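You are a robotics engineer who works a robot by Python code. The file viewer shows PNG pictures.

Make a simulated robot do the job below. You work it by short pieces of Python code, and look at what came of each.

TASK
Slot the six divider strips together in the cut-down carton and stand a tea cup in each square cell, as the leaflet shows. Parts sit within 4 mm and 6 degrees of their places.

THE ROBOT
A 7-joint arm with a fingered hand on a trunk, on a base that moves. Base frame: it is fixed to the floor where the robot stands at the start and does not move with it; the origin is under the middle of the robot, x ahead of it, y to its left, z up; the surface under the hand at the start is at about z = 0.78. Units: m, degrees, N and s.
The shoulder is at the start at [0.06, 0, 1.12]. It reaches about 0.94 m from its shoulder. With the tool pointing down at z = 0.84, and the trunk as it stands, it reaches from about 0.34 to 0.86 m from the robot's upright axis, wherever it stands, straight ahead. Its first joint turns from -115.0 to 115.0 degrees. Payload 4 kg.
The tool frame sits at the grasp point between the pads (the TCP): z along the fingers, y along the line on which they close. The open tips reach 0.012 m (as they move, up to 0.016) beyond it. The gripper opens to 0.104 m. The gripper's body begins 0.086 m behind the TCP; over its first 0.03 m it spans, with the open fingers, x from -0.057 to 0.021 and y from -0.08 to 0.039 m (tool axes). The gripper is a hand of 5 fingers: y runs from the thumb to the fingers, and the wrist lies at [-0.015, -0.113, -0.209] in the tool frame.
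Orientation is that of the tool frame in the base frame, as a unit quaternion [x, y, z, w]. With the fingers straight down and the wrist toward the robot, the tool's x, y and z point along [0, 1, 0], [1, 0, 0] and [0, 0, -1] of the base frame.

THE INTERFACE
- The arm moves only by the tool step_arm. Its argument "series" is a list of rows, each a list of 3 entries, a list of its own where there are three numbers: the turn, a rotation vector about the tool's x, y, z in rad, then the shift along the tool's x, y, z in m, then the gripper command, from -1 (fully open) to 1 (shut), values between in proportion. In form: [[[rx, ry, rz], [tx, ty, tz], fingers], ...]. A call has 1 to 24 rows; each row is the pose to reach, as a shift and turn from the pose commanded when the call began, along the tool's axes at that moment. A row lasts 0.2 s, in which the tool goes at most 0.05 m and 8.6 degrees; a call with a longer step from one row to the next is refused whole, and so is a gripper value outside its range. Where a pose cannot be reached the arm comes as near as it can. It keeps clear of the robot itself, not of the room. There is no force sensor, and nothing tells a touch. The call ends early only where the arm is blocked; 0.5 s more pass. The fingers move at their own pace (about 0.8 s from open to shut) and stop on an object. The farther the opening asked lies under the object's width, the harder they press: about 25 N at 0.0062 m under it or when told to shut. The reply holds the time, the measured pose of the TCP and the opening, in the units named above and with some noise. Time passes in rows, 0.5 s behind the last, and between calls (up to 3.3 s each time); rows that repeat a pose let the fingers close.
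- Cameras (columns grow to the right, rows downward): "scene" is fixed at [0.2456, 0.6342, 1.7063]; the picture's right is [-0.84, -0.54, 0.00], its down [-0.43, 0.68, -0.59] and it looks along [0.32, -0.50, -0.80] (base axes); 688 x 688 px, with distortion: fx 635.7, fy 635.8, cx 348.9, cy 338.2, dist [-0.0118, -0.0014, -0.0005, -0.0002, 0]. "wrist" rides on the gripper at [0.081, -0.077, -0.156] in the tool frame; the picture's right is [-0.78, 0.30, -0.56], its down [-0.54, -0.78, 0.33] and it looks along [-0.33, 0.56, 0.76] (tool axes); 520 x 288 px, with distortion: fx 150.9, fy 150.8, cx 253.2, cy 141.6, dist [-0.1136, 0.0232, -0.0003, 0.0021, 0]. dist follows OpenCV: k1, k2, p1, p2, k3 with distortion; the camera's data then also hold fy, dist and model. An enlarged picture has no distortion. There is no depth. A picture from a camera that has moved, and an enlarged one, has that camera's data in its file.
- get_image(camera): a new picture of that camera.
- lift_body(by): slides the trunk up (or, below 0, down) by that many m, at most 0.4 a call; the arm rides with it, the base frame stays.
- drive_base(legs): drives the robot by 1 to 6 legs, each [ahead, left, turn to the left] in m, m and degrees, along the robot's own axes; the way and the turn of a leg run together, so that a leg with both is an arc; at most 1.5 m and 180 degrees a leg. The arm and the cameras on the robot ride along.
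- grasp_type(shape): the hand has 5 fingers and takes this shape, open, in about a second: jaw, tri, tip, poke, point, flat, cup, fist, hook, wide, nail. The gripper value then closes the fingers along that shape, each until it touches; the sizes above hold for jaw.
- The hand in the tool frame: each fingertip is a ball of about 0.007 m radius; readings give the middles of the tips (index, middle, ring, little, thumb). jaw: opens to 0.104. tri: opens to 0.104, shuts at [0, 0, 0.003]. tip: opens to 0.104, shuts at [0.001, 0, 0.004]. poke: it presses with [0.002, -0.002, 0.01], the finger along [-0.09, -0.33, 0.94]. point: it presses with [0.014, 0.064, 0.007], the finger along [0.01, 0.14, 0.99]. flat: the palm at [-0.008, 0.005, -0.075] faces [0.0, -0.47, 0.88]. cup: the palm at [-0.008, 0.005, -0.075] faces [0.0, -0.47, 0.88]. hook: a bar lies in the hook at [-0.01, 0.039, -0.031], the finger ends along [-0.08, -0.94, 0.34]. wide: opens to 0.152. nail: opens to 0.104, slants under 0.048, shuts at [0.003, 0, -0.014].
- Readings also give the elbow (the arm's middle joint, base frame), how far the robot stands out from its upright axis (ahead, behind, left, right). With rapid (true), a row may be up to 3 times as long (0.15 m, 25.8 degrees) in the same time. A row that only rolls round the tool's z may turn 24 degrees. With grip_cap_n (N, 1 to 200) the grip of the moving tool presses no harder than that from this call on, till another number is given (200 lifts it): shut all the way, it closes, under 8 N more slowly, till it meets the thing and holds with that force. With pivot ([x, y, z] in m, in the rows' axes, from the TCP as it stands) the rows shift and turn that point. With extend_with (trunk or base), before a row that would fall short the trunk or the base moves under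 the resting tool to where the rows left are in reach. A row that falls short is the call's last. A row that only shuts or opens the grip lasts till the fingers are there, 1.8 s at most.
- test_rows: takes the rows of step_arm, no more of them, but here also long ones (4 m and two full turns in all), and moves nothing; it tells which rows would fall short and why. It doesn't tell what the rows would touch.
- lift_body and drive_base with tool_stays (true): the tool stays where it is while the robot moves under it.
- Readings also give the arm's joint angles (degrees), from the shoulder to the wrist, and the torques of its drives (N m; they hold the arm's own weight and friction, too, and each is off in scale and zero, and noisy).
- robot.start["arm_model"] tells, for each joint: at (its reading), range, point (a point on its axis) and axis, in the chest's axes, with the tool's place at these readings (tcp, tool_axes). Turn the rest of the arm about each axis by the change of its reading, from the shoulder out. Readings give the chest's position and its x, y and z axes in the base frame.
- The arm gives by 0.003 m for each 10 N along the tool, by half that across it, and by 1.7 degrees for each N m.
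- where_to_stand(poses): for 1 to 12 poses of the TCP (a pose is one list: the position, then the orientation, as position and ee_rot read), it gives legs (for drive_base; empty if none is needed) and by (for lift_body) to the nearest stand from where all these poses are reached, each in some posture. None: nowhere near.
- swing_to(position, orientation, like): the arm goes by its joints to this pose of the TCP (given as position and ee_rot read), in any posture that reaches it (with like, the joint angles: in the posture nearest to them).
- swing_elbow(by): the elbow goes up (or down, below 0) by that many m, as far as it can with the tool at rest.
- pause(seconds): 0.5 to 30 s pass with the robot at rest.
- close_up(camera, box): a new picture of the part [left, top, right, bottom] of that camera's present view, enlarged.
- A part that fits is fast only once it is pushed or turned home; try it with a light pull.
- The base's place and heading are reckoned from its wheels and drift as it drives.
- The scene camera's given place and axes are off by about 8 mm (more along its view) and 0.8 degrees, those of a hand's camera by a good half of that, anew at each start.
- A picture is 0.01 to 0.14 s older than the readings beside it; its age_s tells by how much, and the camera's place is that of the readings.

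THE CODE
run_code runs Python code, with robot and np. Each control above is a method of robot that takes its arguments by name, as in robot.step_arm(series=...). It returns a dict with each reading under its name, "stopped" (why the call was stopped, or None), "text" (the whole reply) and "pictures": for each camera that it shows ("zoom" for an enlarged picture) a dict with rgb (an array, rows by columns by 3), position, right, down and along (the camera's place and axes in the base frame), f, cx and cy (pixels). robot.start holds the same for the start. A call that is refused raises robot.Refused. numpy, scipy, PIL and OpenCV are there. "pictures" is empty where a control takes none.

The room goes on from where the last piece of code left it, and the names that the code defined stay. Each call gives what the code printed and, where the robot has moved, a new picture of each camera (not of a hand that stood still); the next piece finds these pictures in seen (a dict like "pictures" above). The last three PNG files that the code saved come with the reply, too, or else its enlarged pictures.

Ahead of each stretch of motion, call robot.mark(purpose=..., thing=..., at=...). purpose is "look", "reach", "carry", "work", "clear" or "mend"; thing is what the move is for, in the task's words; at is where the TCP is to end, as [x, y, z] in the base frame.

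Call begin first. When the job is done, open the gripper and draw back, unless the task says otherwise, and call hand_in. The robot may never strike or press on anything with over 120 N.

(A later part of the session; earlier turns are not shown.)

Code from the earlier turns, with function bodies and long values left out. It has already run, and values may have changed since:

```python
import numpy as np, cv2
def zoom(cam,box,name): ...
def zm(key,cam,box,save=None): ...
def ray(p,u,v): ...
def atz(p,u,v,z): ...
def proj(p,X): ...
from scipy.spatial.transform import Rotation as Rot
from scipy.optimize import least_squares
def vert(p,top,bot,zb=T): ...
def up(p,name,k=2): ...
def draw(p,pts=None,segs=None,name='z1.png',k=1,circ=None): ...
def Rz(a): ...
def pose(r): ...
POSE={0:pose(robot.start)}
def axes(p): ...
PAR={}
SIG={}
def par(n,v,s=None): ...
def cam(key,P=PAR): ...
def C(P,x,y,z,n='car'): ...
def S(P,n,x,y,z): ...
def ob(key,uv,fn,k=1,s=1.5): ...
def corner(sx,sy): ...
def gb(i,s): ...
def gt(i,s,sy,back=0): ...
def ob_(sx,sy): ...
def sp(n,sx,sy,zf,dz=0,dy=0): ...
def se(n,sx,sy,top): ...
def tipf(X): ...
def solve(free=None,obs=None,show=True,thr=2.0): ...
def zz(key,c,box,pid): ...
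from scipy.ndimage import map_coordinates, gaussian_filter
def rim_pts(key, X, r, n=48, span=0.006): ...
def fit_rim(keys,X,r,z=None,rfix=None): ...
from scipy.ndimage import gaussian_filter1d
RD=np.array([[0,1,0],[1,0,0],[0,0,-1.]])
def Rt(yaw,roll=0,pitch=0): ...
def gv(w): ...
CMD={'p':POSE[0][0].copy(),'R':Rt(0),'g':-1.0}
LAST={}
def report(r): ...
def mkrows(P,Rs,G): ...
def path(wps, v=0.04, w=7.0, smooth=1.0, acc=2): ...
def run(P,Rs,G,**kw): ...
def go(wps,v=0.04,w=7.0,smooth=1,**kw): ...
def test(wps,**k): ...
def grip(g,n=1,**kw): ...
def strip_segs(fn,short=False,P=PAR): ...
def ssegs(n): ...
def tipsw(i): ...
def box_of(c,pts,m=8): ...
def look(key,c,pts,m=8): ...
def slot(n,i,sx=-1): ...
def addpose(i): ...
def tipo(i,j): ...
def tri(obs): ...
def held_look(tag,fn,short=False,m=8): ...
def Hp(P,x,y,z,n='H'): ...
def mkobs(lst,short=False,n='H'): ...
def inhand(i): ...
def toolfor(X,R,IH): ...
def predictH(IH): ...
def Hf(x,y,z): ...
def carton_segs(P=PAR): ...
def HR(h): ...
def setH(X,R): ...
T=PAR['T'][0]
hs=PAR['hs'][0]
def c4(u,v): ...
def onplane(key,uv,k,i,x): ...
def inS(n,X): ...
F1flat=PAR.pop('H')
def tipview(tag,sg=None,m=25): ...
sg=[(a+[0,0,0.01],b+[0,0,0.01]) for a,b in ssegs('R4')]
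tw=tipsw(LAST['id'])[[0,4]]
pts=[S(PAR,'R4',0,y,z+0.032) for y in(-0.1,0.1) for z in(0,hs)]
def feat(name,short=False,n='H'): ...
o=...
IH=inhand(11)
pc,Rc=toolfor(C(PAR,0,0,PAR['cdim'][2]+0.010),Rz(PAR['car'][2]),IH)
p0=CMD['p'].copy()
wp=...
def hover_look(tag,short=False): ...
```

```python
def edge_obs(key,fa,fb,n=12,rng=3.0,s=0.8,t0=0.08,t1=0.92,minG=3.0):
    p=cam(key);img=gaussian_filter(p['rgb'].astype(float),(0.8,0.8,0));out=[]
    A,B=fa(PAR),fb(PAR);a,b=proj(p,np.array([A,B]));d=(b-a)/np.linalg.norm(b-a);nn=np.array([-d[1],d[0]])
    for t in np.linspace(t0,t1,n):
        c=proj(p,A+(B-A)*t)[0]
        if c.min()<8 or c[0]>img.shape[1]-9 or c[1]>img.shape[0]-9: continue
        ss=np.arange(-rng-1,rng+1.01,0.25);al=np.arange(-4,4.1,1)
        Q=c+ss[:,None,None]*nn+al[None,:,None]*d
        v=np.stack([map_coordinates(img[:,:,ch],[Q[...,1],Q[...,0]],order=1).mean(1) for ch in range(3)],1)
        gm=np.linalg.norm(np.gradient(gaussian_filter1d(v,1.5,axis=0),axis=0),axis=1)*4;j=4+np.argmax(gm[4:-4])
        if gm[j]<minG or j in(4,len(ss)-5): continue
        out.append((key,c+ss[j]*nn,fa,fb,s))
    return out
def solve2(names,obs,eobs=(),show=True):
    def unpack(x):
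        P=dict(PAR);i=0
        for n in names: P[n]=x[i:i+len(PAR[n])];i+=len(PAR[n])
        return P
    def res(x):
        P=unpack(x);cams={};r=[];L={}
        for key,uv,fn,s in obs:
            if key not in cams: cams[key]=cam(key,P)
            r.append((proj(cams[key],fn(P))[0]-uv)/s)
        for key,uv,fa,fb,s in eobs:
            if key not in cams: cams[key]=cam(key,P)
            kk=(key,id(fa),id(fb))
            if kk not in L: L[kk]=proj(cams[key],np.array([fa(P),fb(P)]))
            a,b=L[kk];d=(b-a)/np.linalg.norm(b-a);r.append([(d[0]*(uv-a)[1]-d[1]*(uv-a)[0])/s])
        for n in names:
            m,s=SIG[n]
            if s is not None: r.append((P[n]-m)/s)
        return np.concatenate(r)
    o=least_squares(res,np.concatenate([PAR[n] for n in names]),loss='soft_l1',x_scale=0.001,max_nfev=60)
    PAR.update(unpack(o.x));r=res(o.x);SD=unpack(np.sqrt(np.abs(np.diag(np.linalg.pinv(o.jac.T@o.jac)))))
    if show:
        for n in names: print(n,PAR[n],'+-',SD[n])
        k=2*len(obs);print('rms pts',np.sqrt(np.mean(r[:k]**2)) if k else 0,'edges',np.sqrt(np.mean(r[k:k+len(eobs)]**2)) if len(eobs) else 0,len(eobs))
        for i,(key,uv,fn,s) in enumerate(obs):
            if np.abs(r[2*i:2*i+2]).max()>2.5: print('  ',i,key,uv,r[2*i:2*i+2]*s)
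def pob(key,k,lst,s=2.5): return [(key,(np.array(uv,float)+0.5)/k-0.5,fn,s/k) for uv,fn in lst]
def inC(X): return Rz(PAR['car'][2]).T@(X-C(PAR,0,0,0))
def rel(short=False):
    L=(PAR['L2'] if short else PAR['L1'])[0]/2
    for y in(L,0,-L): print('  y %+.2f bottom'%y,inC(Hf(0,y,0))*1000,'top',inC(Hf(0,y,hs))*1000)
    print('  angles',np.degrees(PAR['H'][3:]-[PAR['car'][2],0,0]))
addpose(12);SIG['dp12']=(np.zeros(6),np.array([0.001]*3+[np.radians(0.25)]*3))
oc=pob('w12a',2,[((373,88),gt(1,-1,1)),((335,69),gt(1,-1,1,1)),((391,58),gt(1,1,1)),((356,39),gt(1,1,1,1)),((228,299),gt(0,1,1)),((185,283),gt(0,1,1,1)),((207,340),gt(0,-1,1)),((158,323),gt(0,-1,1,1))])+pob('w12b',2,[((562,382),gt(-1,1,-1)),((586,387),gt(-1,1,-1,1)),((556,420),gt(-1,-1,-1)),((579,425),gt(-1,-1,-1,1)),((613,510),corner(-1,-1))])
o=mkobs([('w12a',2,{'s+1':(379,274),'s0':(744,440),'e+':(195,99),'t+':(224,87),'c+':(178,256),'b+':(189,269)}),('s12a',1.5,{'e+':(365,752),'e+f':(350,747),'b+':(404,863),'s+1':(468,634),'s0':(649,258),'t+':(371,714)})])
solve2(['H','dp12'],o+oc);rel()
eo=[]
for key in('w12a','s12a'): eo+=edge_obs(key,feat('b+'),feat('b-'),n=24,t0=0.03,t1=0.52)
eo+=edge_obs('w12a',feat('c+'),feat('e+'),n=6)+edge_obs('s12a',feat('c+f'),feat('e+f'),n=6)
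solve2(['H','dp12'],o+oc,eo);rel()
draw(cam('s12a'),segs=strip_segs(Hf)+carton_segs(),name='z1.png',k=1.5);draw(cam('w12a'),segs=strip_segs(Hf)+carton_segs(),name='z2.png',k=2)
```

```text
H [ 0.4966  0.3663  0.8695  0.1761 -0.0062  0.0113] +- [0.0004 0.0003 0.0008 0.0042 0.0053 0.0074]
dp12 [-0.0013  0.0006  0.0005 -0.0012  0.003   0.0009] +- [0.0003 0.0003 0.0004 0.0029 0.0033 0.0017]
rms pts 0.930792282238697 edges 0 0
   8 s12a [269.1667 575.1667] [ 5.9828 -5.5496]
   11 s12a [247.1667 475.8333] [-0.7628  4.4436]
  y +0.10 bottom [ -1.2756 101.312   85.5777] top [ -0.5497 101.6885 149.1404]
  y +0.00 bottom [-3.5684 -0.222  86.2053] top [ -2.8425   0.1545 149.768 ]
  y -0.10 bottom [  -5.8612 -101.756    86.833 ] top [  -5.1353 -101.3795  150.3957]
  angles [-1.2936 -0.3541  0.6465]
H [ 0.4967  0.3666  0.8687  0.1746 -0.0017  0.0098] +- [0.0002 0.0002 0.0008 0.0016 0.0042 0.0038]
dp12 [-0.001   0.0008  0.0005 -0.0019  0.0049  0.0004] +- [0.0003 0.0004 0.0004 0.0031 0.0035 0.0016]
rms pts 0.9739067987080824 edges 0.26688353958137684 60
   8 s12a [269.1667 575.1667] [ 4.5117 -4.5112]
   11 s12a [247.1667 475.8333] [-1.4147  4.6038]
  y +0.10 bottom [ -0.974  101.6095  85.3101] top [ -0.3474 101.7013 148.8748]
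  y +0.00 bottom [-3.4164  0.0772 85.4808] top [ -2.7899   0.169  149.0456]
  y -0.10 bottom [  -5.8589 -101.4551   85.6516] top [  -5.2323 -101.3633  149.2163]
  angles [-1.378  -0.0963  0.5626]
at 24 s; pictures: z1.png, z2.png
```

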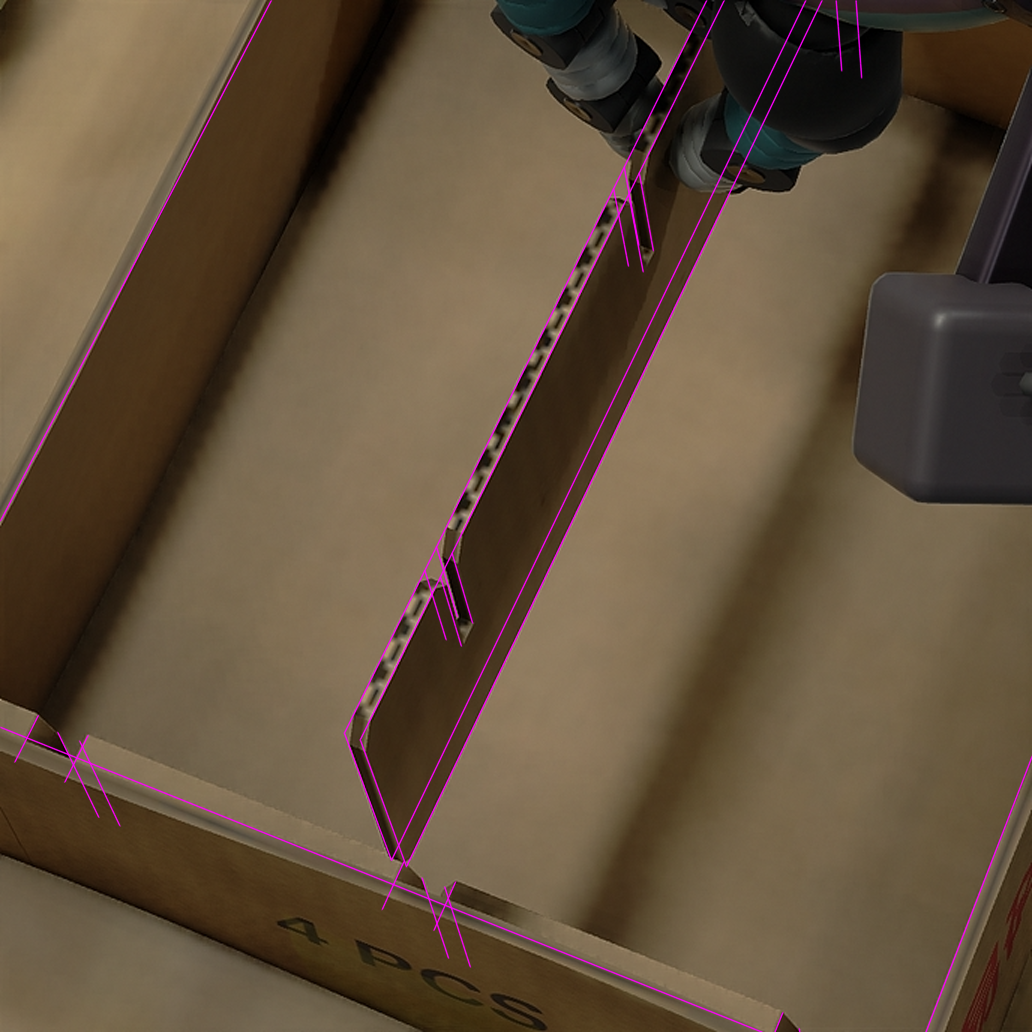

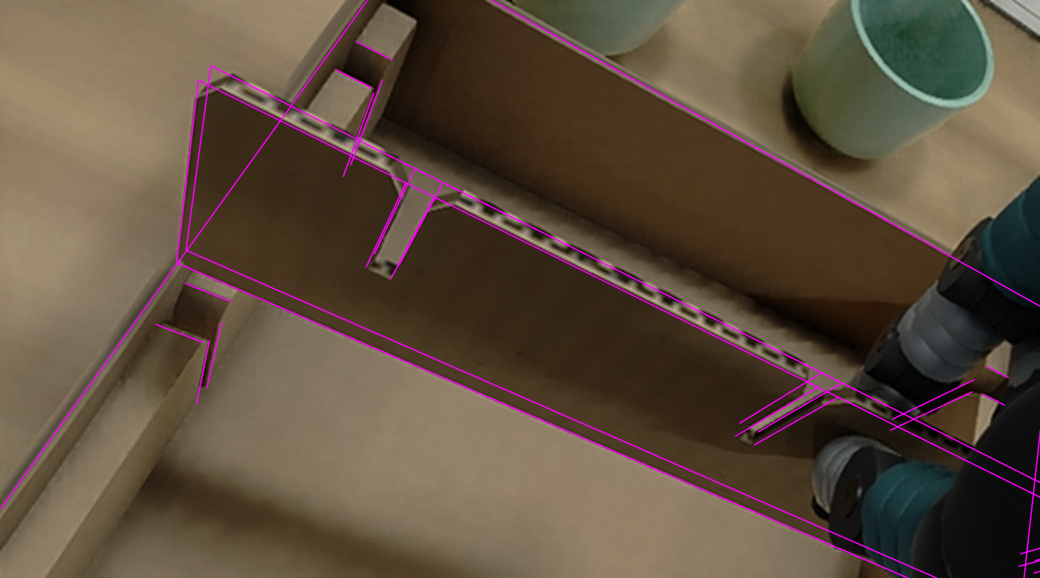

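```python
def corr(Xd,Rd):
    # command that takes the held strip from its fitted pose to (Xd,Rd)
    dR=Rd@HR(PAR['H']).T; p=POSE[LAST['id']][0]
    pn=Xd+dR@(p-PAR['H'][:3]); return CMD['p']+(pn-p),dR@CMD['R']
Rcar=Rz(PAR['car'][2])
IH=inhand(12)
p1,R1=corr(C(PAR,0,0,0.082),Rcar);p2,_=corr(C(PAR,0,0,0.061),Rcar)
r=go([(p1,R1,None,0.004),(p2,R1,None,0.008)])
predictH(IH);rel();hover_look('13')
```

```text
id 13 t 25.5 pos [0.5044 0.3524 0.8961] err mm [-1.248   0.1175 -0.2756] rot err [0.126  0.0441 0.0033] gap 0.0002 stopped None
 tips [[0.0003, 0.0052, 0.0041], [-0.0082, -0.0025, -0.057], [-0.0245, -0.0045, -0.0637], [-0.0366, -0.006, -0.0688], [0.0003, -0.008, 0.0035]] 
 q [-42.9, 42.6, 2.4, 101.1, 89.1, -24.2, -59.9] tq [-0.39, -18.21, -0.39, -5.32, -0.33, -0.33, 0.01]
  y +0.10 bottom [ -0.0012 103.0142  60.5035] top [  0.0233 102.9027 124.0713]
  y +0.00 bottom [ 0.163   1.4526 60.3254] top [  0.1875   1.3412 123.8932]
  y -0.10 bottom [   0.3272 -100.1089   60.1473] top [   0.3517 -100.2203  123.7152]
  angles [0.0926 0.1005 0.0219]
at 25 s; pictures: scene, wrist, z1.png, z2.png, z3.png
```

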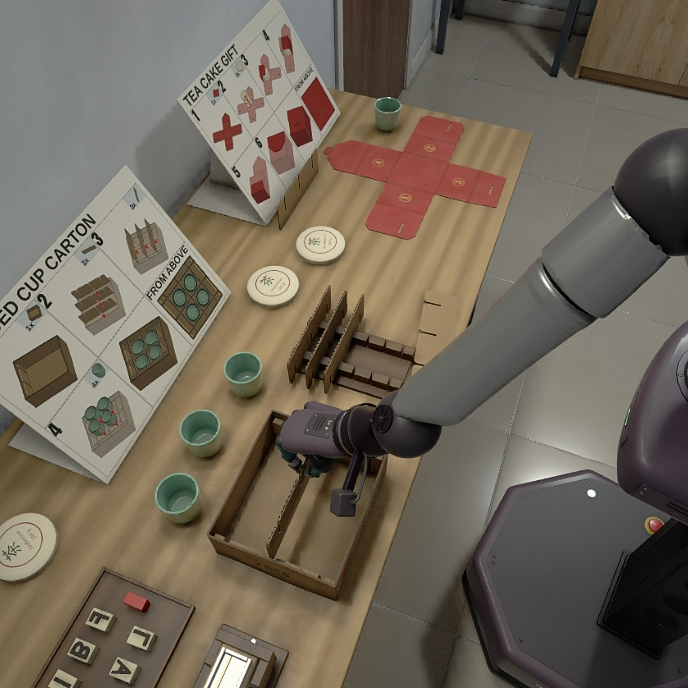

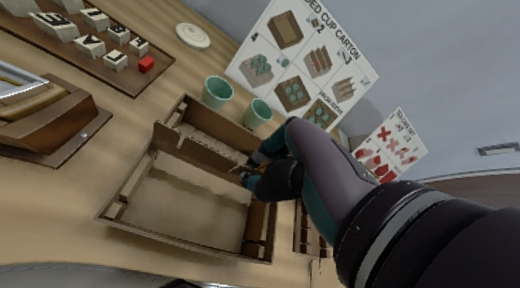

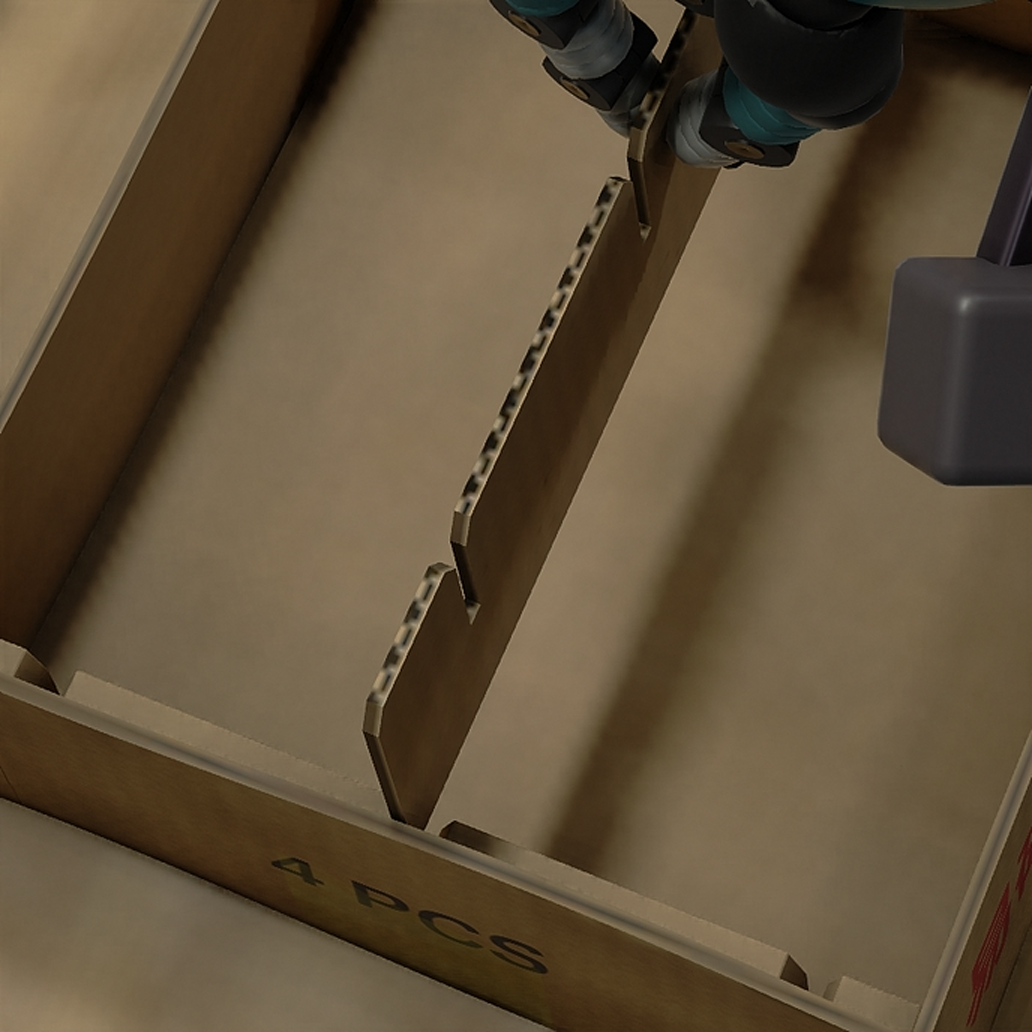

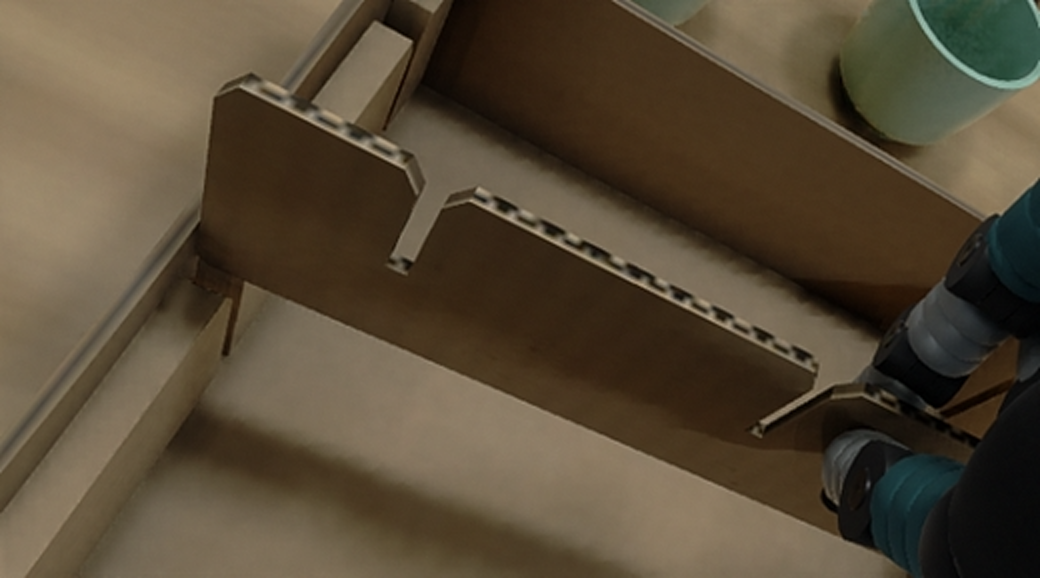

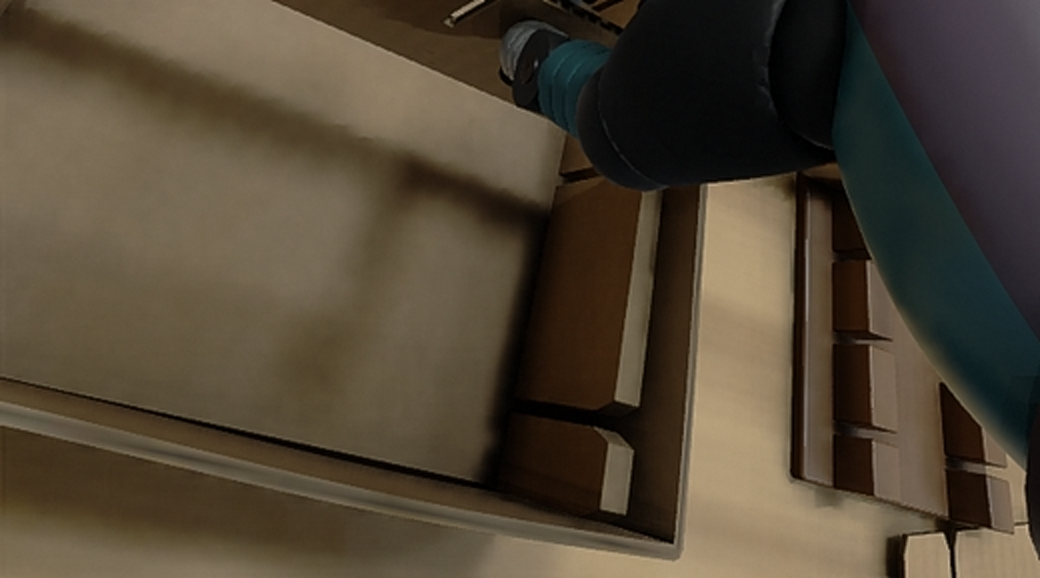

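```python
ey=Rcar[:,1];ex=Rcar[:,0]
p1=CMD['p']-ey*0.001+[0,0,-0.022]
r=go([(p1,None,None,0.007)])
predictH(IH);rel()
def chk(tag,short=False):
    L=0.09 if short else 0.1
    look('s'+tag+'a','scene',[Hf(0,L,0),Hf(0,L,hs),Hf(0,-0.01,0),Hf(0,-0.01,hs)],18);draw(cam('s'+tag+'a'),name='z1.png',k=1.3,segs=strip_segs(Hf,short))
    look('w'+tag+'a','wrist',[Hf(0,L,0),Hf(0,L,hs),Hf(0,-0.01,0),Hf(0,-0.01,hs)],14);draw(cam('w'+tag+'a'),name='z2.png',k=2,segs=strip_segs(Hf,short))
chk('14')
```

```text
id 14 t 26.9 pos [0.5057 0.3518 0.8756] err mm [-0.1454  0.4978  1.2244] rot err [0.126  0.0441 0.0033] gap 0.0002 stopped None
 tips [[0.0003, 0.0052, 0.0041], [-0.0082, -0.0025, -0.057], [-0.0245, -0.0045, -0.0637], [-0.0366, -0.006, -0.0688], [0.0003, -0.008, 0.0035]] 
 q [-43.4, 45.6, 1.7, 100.7, 83.3, -23.9, -53.4] tq [-0.07, -18.46, -0.35, -4.83, -0.29, -0.44, 0.01]
  y +0.10 bottom [  1.1548 102.1694  40.0035] top [  1.1793 102.0579 103.5713]
  y +0.00 bottom [ 1.319   0.6078 39.8254] top [  1.3435   0.4964 103.3932]
  y -0.10 bottom [   1.4831 -100.9537   39.6473] top [   1.5076 -101.0651  103.2152]
  angles [0.0926 0.1005 0.0219]
at 27 s; pictures: scene, wrist, z1.png, z2.png
```

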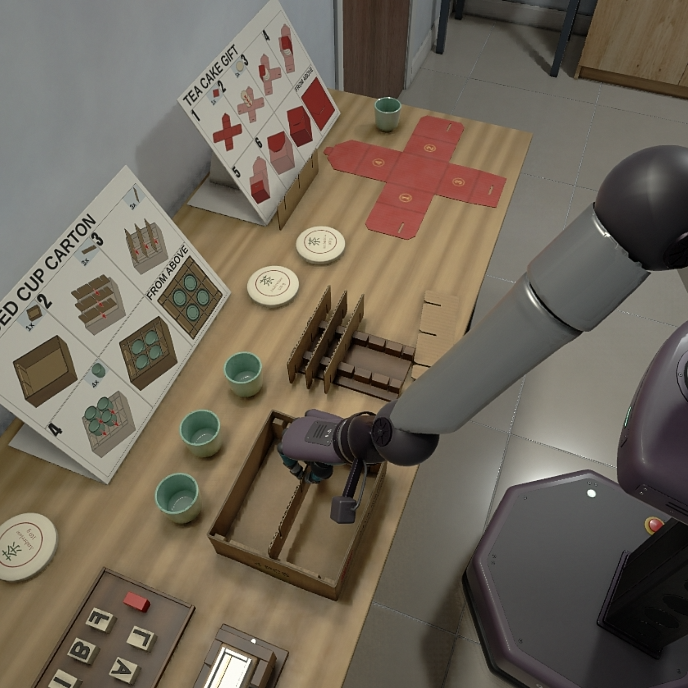

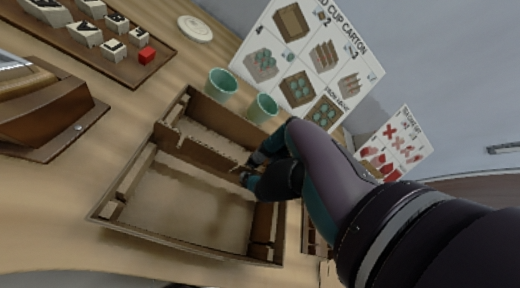

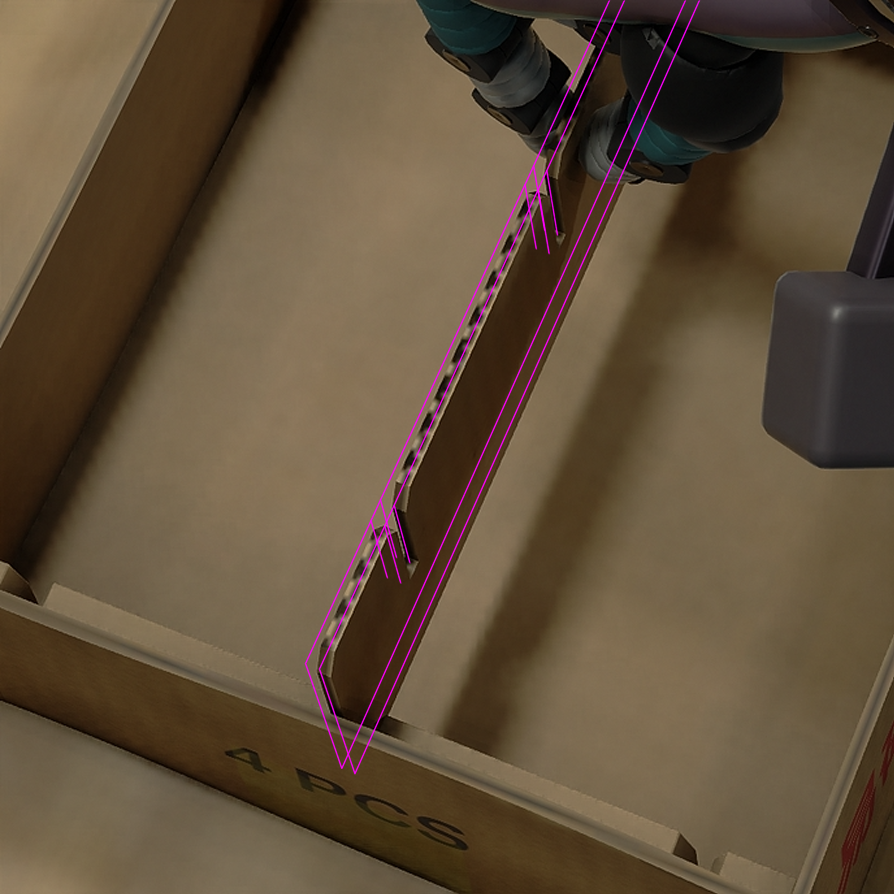

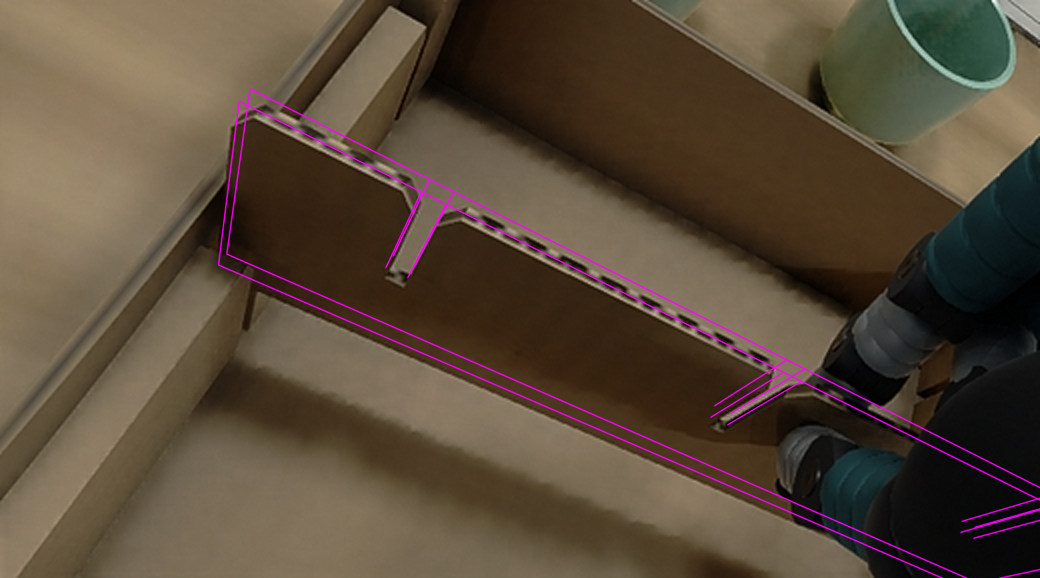

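```python
p1=CMD['p']-ex*0.0008+[0,0,-0.0365]
r=go([(p1,None,None,0.01)])
predictH(IH);rel();chk('15')
robot.mark(purpose='clear',thing='first divider strip, seated in the middle grooves',at=(p1+[0,0,0.07]).tolist())
r=grip(gv(0.018),1)
r=go([(p1+[0,0,0.07],None,None,0.025)])
setH(C(PAR,0,0,PAR['fz'][0]),Rcar)
look('w17a','wrist',[Hf(0,0.1,0),Hf(0,0.1,hs),Hf(0,-0.1,0),Hf(0,-0.1,hs)],14);draw(cam('w17a'),name='z3.png',k=2,segs=strip_segs(Hf))
```

```text
id 15 t 28.3 pos [0.5052 0.351  0.8395] err mm [ 0.1389 -0.1443  1.6244] rot err [0.126  0.0441 0.0033] gap 0.0002 stopped None
 tips [[0.0003, 0.0052, 0.0041], [-0.0082, -0.0025, -0.057], [-0.0245, -0.0045, -0.0637], [-0.0366, -0.006, -0.0688], [0.001, -0.0079, 0.0034]] 
 q [-43.4, 50.5, 1.7, 99.7, 74.6, -24.8, -43.9] tq [0.25, -17.83, 0.2, -4.03, -0.2, -0.49, 0.0]
  y +0.10 bottom [  0.5067 101.4838   3.9035] top [  0.5312 101.3724  67.4713]
  y +0.00 bottom [ 0.6709 -0.0777  3.7254] top [ 0.6954 -0.1892 67.2932]
  y -0.10 bottom [   0.8351 -101.6393    3.5473] top [   0.8596 -101.7507   67.1152]
  angles [0.0926 0.1005 0.0219]
id 16 t 30.0 pos [0.504  0.3516 0.8386] err mm [-1.0611  0.4557  0.7244] rot err [0.126  0.0441 0.0033] gap 0.0189 stopped None
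 tips [[-0.0004, 0.0162, 0.0038], [-0.0081, -0.0042, -0.0481], [-0.0256, -0.0071, -0.0558], [-0.0363, -0.0076, -0.0622], [0.0004, -0.0172, 0.0026]] 
 q [-43.4, 50.7, 1.7, 99.7, 74.4, -24.8, -43.7] tq [0.05, -19.52, -0.14, -4.71, -0.21, -0.64, -0.01]
id 17 t 31.5 pos [0.5038 0.35   0.9076] err mm [-1.2611 -1.1443 -0.2756] rot err [-0.0404  0.0359  0.0718] gap 0.0189 stopped None
 tips [[-0.0004, 0.0162, 0.0038], [-0.008, -0.0038, -0.0471], [-0.0256, -0.0071, -0.0558], [-0.0363, -0.0076, -0.0622], [0.0004, -0.0172, 0.0026]] 
 q [-42.3, 41.0, 3.1, 101.4, 91.5, -24.5, -62.8] tq [0.62, -18.73, 0.12, -5.21, -0.21, -0.44, -0.08]
at 31 s; pictures: scene, wrist, z1.png, z2.png, z3.png
```

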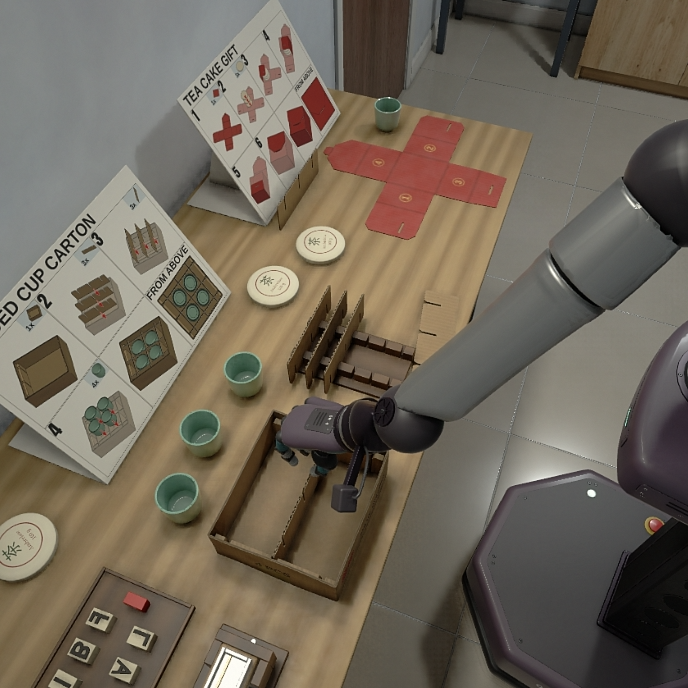

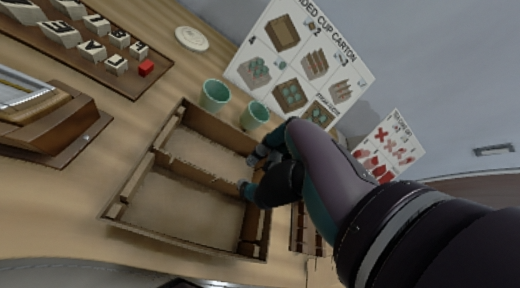

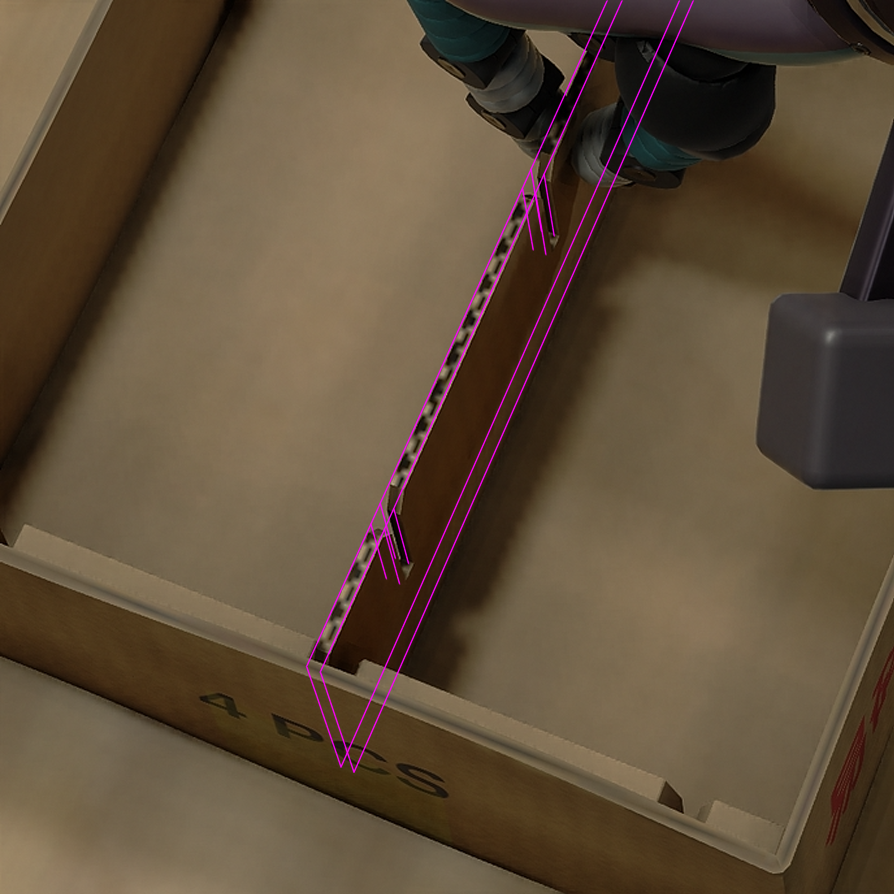

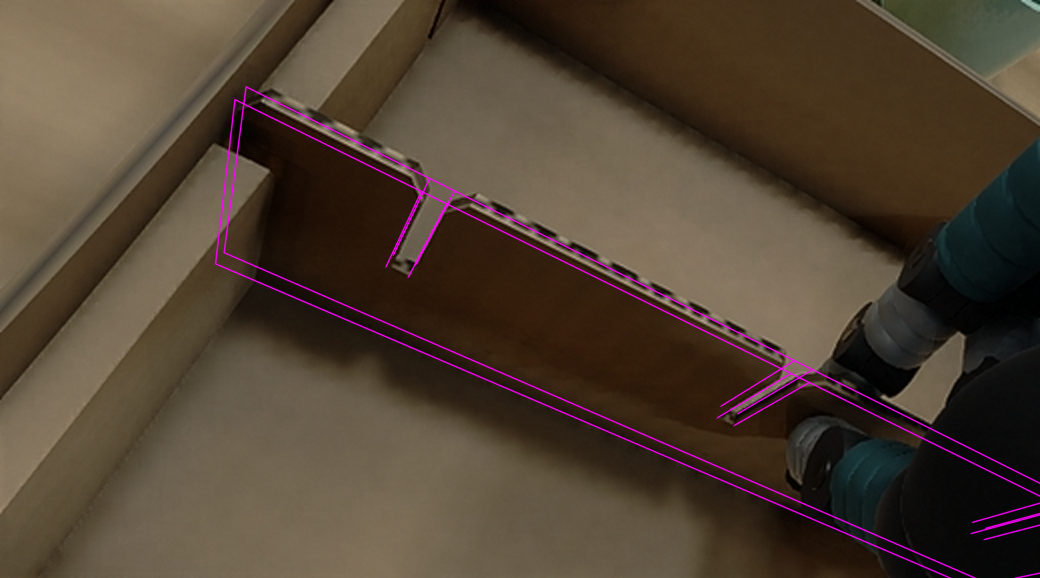

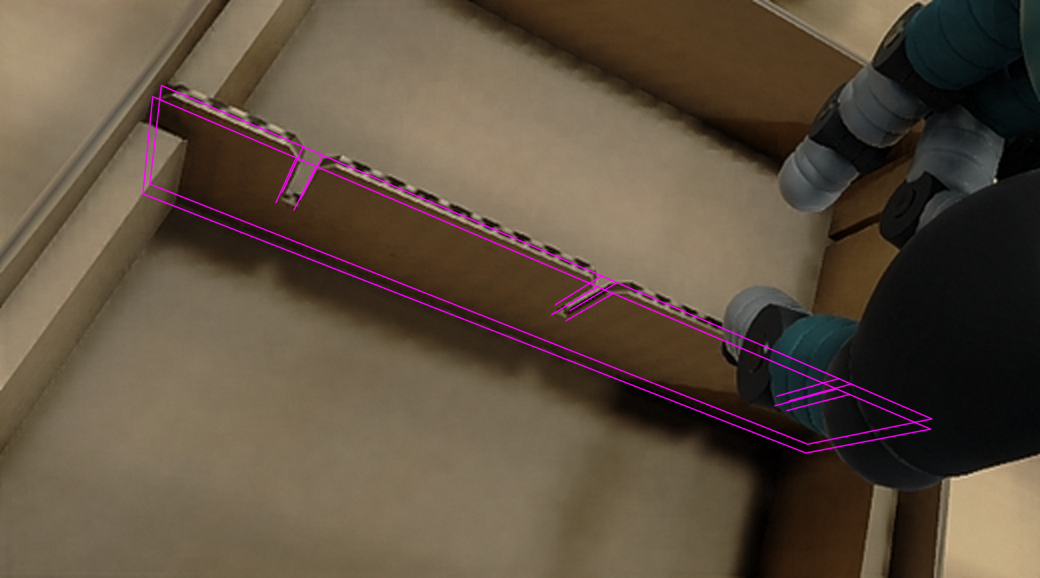

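```python
TY=np.radians(11.35);RT=Rz(TY)
def tb(x,y,z): return RT@np.array([x,y,z])
def intb(X): return RT.T@X
PAR['H']=F1flat.copy()
com=Hf(0,0,hs/2);print('com',intb(com))
yaw0=F1flat[3]
gp=Hf(0,-0.025,hs/2+0.0005);print(gp)
def flat_tcp(cx,cy,yaw,z): return tb(cx,cy,0)+Rz(yaw)@np.array([0.0005,-0.025,z])
yaw1=TY+np.radians(-105)
zt=T+0.011
wp=[(gp*[1,1,0]+[0,0.05,0.9],Rt(yaw0),None),(gp*[1,1,0]+[0,0,zt],None,None),(flat_tcp(0.4807,-0.197,yaw0,zt),None,None),(flat_tcp(0.472,-0.21,(yaw0+yaw1)/2,zt),Rt((yaw0+yaw1)/2),None),(flat_tcp(0.449,-0.21,yaw1,zt),Rt(yaw1),None),(flat_tcp(0.449,-0.21,yaw1,zt+0.06),None,None)]
pin=tb(0.449,-0.21,T+0.0015)+Rz(yaw1)@np.array([0.019,-0.047,0])
Rh=Rt(yaw1,roll=np.radians(90));print(Rh,intb(pin))
def tst(wp): return robot.test_rows(series=mkrows([w[0] for w in wp],fillR(wp),[CMD['g']]*len(wp)))['text']
def fillR(wp):
    R=CMD['R'];o=[]
    for w in wp: R=R if w[1] is None else w[1];o.append(R)
    return o
for sgn in(1,-1):
    Rh=Rt(yaw1,roll=sgn*np.radians(90));print(sgn,Rh[:,2],Rh[:,1])
```

```text
com [ 0.4686 -0.1237  0.7873]
[ 0.4933 -0.0522  0.7874]
[[ 0.998  -0.      0.0637]
 [-0.0637 -0.      0.998 ]
 [ 0.     -1.     -0.    ]] [ 0.3987 -0.2162  0.7847]
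1 [ 0.0637  0.998  -0.    ] [-0. -0. -1.]
-1 [-0.0637 -0.998  -0.    ] [-0. -0.  1.]
at 31 s; pictures: none, as the robot has not moved
```

```python
Rh=Rt(yaw1,roll=np.radians(90))
wp2=wp+[(pin-Rh[:,2]*0.07+[0,0,0.07],Rt(yaw1,roll=np.radians(45)),None),(pin-Rh[:,2]*0.05,Rh,None),(pin,Rh,None),(pin+[0,0,0.06],Rh,None),(pin+[0.05,0.05,0.16],Rt(yaw1),None)]
for n in(6,9,11): print(n,tst(wp2[:n]),'\n')
print(robot.where_to_stand(poses=[list(pin)+list(Rot.from_matrix(Rh).as_quat())])['text'])
AM=robot.start['arm_model']
def fk(q,chest=np.array([0.0006,0.0014,1.12])):
    R=np.eye(3);t=np.zeros(3);pts=[]
    for j in range(7):
        a=np.array(AM['axis'][j]);a/=np.linalg.norm(a);p=np.array(AM['point'][j]);pts.append(R@p+t+chest)
        Rj=Rot.from_rotvec(a*np.radians(q[j]-AM['at'][j])).as_matrix()
        t=t+R@(p-Rj@p);R=R@Rj
    return R@np.array(AM['tcp'])+t+chest,R@np.array(AM['tool_axes']).T,np.array(pts)
print(fk(LAST['r']['joint angles'])[0],POSE[LAST['id']][0])
lo,hi=np.array(AM['range']).T
def ik(p,R,q0,wq=1e-4,chest=np.array([0.0006,0.0014,1.12])):
    def res(q):
        a,b,_=fk(q,chest);return np.r_[(a-p)*10,Rot.from_matrix(b@R.T).as_rotvec(),wq*(q-q0)]
    o=least_squares(res,np.clip(q0,lo+0.1,hi-0.1),bounds=(lo,hi));return o.x,np.linalg.norm(res(o.x)[:6])
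q=np.array(LAST['r']['joint angles']);Pp,Rr,_=path(wp2,v=0.05,w=10,smooth=0)
for k,(a,b) in enumerate(zip(Pp,Rr)):
    q,e=ik(a,b,q)
    if k%4==0: print(k,np.round(a,3),np.round(q),round(e,4),np.round(fk(q)[2][3],2))
```

```text
6 every row is in reach
fingertips at the last pose, as now bent (base frame): [[0.455, -0.133, 0.85], [0.448, -0.112, 0.901], [0.431, -0.108, 0.909], [0.42, -0.106, 0.916], [0.457, -0.1, 0.851]] 

9 every row is in reach
fingertips at the last pose, as now bent (base frame): [[0.433, -0.13, 0.768], [0.422, -0.18, 0.788], [0.404, -0.187, 0.791], [0.393, -0.193, 0.792], [0.433, -0.131, 0.801]] 

11 every row is in reach
fingertips at the last pose, as now bent (base frame): [[0.482, -0.1, 0.94], [0.475, -0.079, 0.991], [0.458, -0.075, 0.999], [0.447, -0.073, 1.006], [0.484, -0.067, 0.941]] 

legs: []
by: 0.0
[0.5028 0.3498 0.9103] [0.5038 0.35   0.9076]
0 [0.503 0.301 0.907] [-38.  38.   2. 108.  79. -20. -56.] 0.0001 [0.23 0.13 1.4 ]
4 [0.497 0.103 0.902] [ 14.  33.  26. 123.  25. -13. -40.] 0.0 [ 0.25 -0.05  1.41]
8 [ 0.493 -0.042  0.815] [ 48.  55.  36. 118.   0. -11. -53.] 0.0 [ 0.25 -0.21  1.32]
12 [ 0.509 -0.126  0.794] [ 50.  57.  31. 114.   9. -17. -49.] 0.0 [ 0.25 -0.22  1.31]
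16 [ 0.488 -0.133  0.794] [ 36.  54.  26. 118.  47. -40. -37.] 0.0 [ 0.29 -0.17  1.33]
20 [ 0.465 -0.121  0.794] [ 28.  57.  31. 113.  83. -59. -26.] 0.0 [ 0.32 -0.14  1.31]
24 [ 0.449 -0.141  0.854] [ 45.  48.  41. 113. 104. -54. -41.] 0.0 [ 0.24 -0.18  1.36]
28 [ 0.429 -0.2    0.843] [ 80.  68.  57.  97. 130. -56. -93.] 0.0 [ 0.12 -0.32  1.25]
32 [ 0.431 -0.171  0.785] [  83.   97.   60.   74.  146.  -74. -117.] 0.0 [ 0.1  -0.34  1.08]
36 [ 0.445 -0.122  0.867] [ 81.  76.  64.  97. 139. -60. -98.] 0.0 [ 0.11 -0.33  1.2 ]
40 [ 0.467 -0.1    0.912] [ 59.  47.  57. 110. 120. -55. -62.] 0.0 [ 0.19 -0.22  1.36]
at 31 s; pictures: scene, wrist
```

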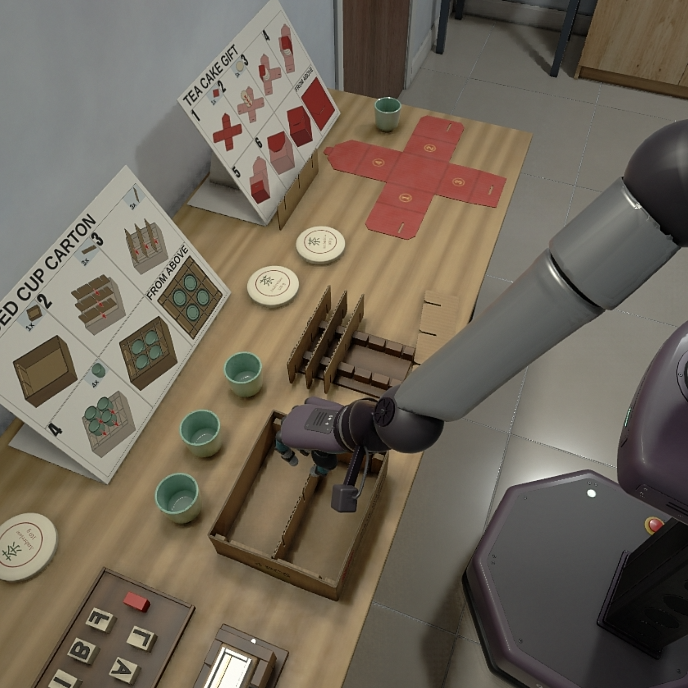

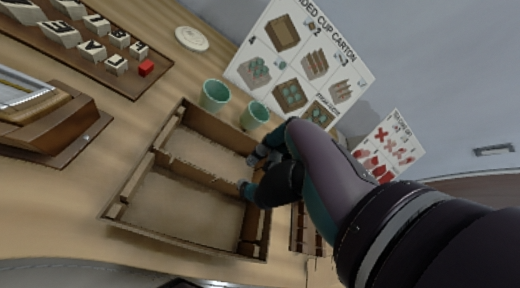

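```python
robot.mark(purpose='mend',thing='fallen divider strip: turn it so one end overhangs the table edge',at=[gp[0],gp[1],zt])
r=robot.grasp_type(shape='tri'); CMD['g']=-1.0; report(r)
b=gp*[1,1,0]
wp=[(b+[0,0.13,0.91],Rt(yaw0),gv(0.08)),(b+[0,0.01,0.87],None,None),(b+[0,0,zt+0.008],None,None,0.02)]
r=go(wp,v=0.04)
tw=tipsw(LAST['id'])[[0,1,4]]
PAR['H']=F1flat.copy()
look('s19a','scene',list(tw),25);draw(cam('s19a'),circ=[(t,0.007) for t in tw],name='z1.png',k=1.3)
look('w19a','wrist',list(tw)+[Hf(0,0.05,0),Hf(0,0.05,hs)],14);draw(cam('w19a'),circ=[(t,0.007) for t in tw],segs=strip_segs(Hf),name='z2.png',k=2)
print([HR(PAR['H']).T@(t-PAR['H'][:3]) for t in tw],tw[:,2]-T)
```

```text
id 18 t 32.4 pos [0.5039 0.3498 0.9076] err mm [-1.1611 -1.3443 -0.2756] rot err [ 0.0422  0.1243 -0.085 ] gap 0.0972 stopped None
 tips [[0.0079, 0.0573, 0.0032], [-0.0086, 0.0546, 0.0051], [-0.0256, -0.0071, -0.0558], [-0.0363, -0.0076, -0.0622], [-0.0003, -0.0585, 0.0021]] 
 q [-42.3, 41.0, 3.1, 101.4, 91.5, -24.5, -62.8] tq [-0.06, -18.31, 0.08, -5.71, -0.3, -0.37, 0.01]
id 19 t 36.7 pos [ 0.4923 -0.0518  0.8023] err mm [-1.0395  0.3628  0.0553] rot err [ 0.0647  0.0945 -0.1434] gap 0.0828 stopped None
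 tips [[0.0075, 0.047, 0.0044], [-0.0092, 0.047, 0.0035], [-0.0256, -0.0071, -0.0558], [-0.0371, -0.0089, -0.0623], [-0.0005, -0.0484, 0.0034]] 
 q [48.8, 56.7, 35.1, 117.2, -4.3, -11.7, -50.6] tq [-0.43, -15.77, 4.16, -1.44, 0.02, -0.61, 0.04]
[array([-0.0063, -0.0169,  0.0792]), array([-0.0071, -0.0336,  0.0792]), array([-0.0159, -0.0247, -0.0157])] [0.0146 0.0155 0.0157]
at 37 s; pictures: scene, wrist, z1.png, z2.png
```

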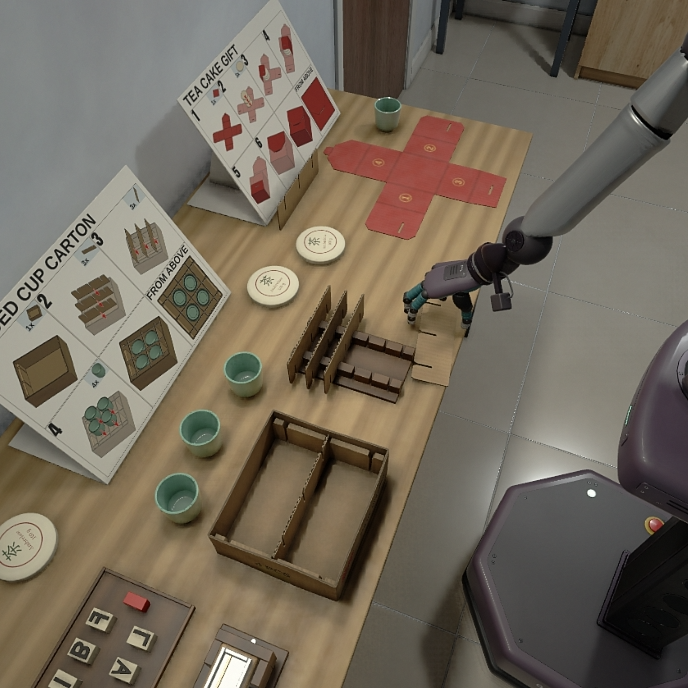

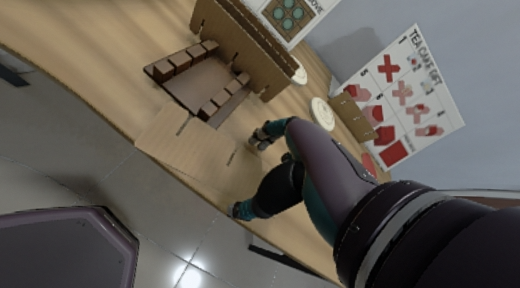

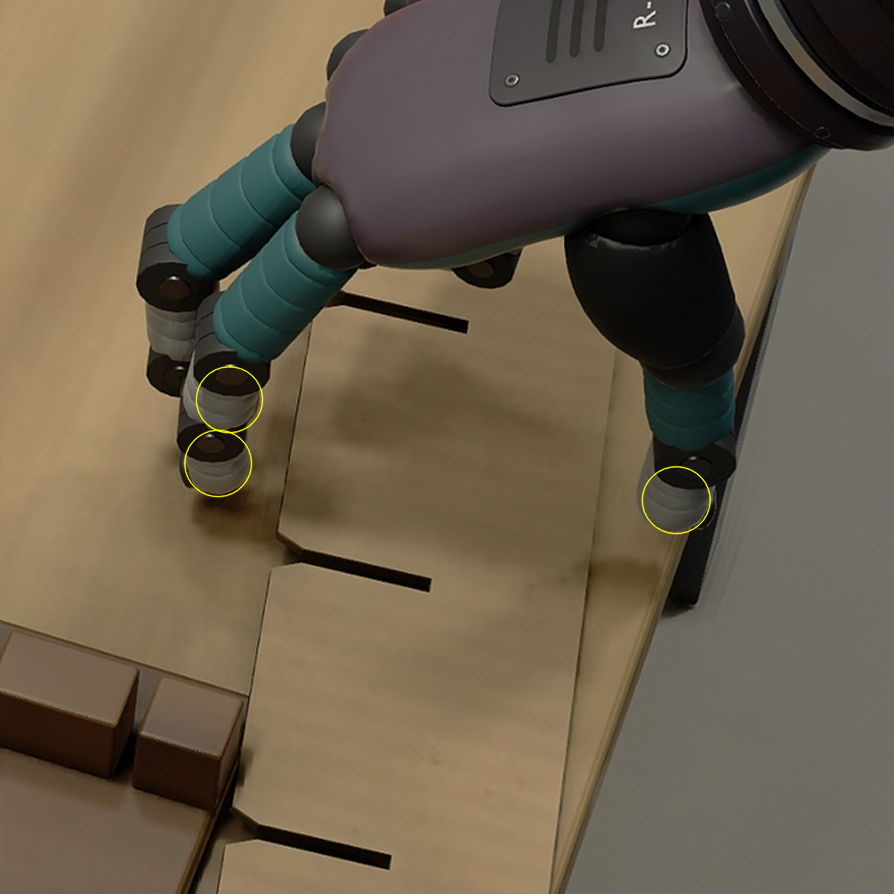

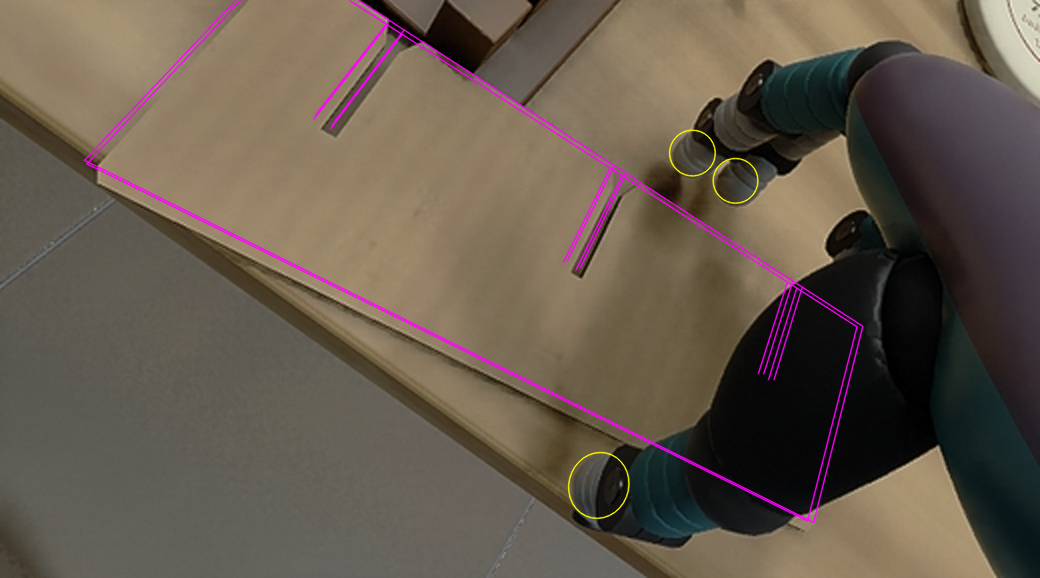

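```python
i=19;addpose(i);SIG['dp19']=(np.zeros(6),np.array([0.0007]*3+[np.radians(0.3)]*3))
look('w19b','wrist',[Hf(0,0.1,0),Hf(0,0.1,hs),Hf(0,-0.01,0),Hf(0,-0.01,hs),np.array([0.4752,0.1305,T])],6);draw(cam('w19b'),name='z1.png',k=2)
look('w19c','wrist',[S(PAR,'R3',0,0.09,0),S(PAR,'R3',0,-0.09,0),S(PAR,'R3',0,0.09,hs),S(PAR,'R3',0,-0.09,hs)],6);draw(cam('w19c'),segs=ssegs('R3'),name='z2.png',k=2)
zz('s19b','scene',[255,395,400,540],19);draw(cam('s19b'),name='z3.png',k=1.5)
```

```text
at 37 s; pictures: z1.png, z2.png, z3.png
```

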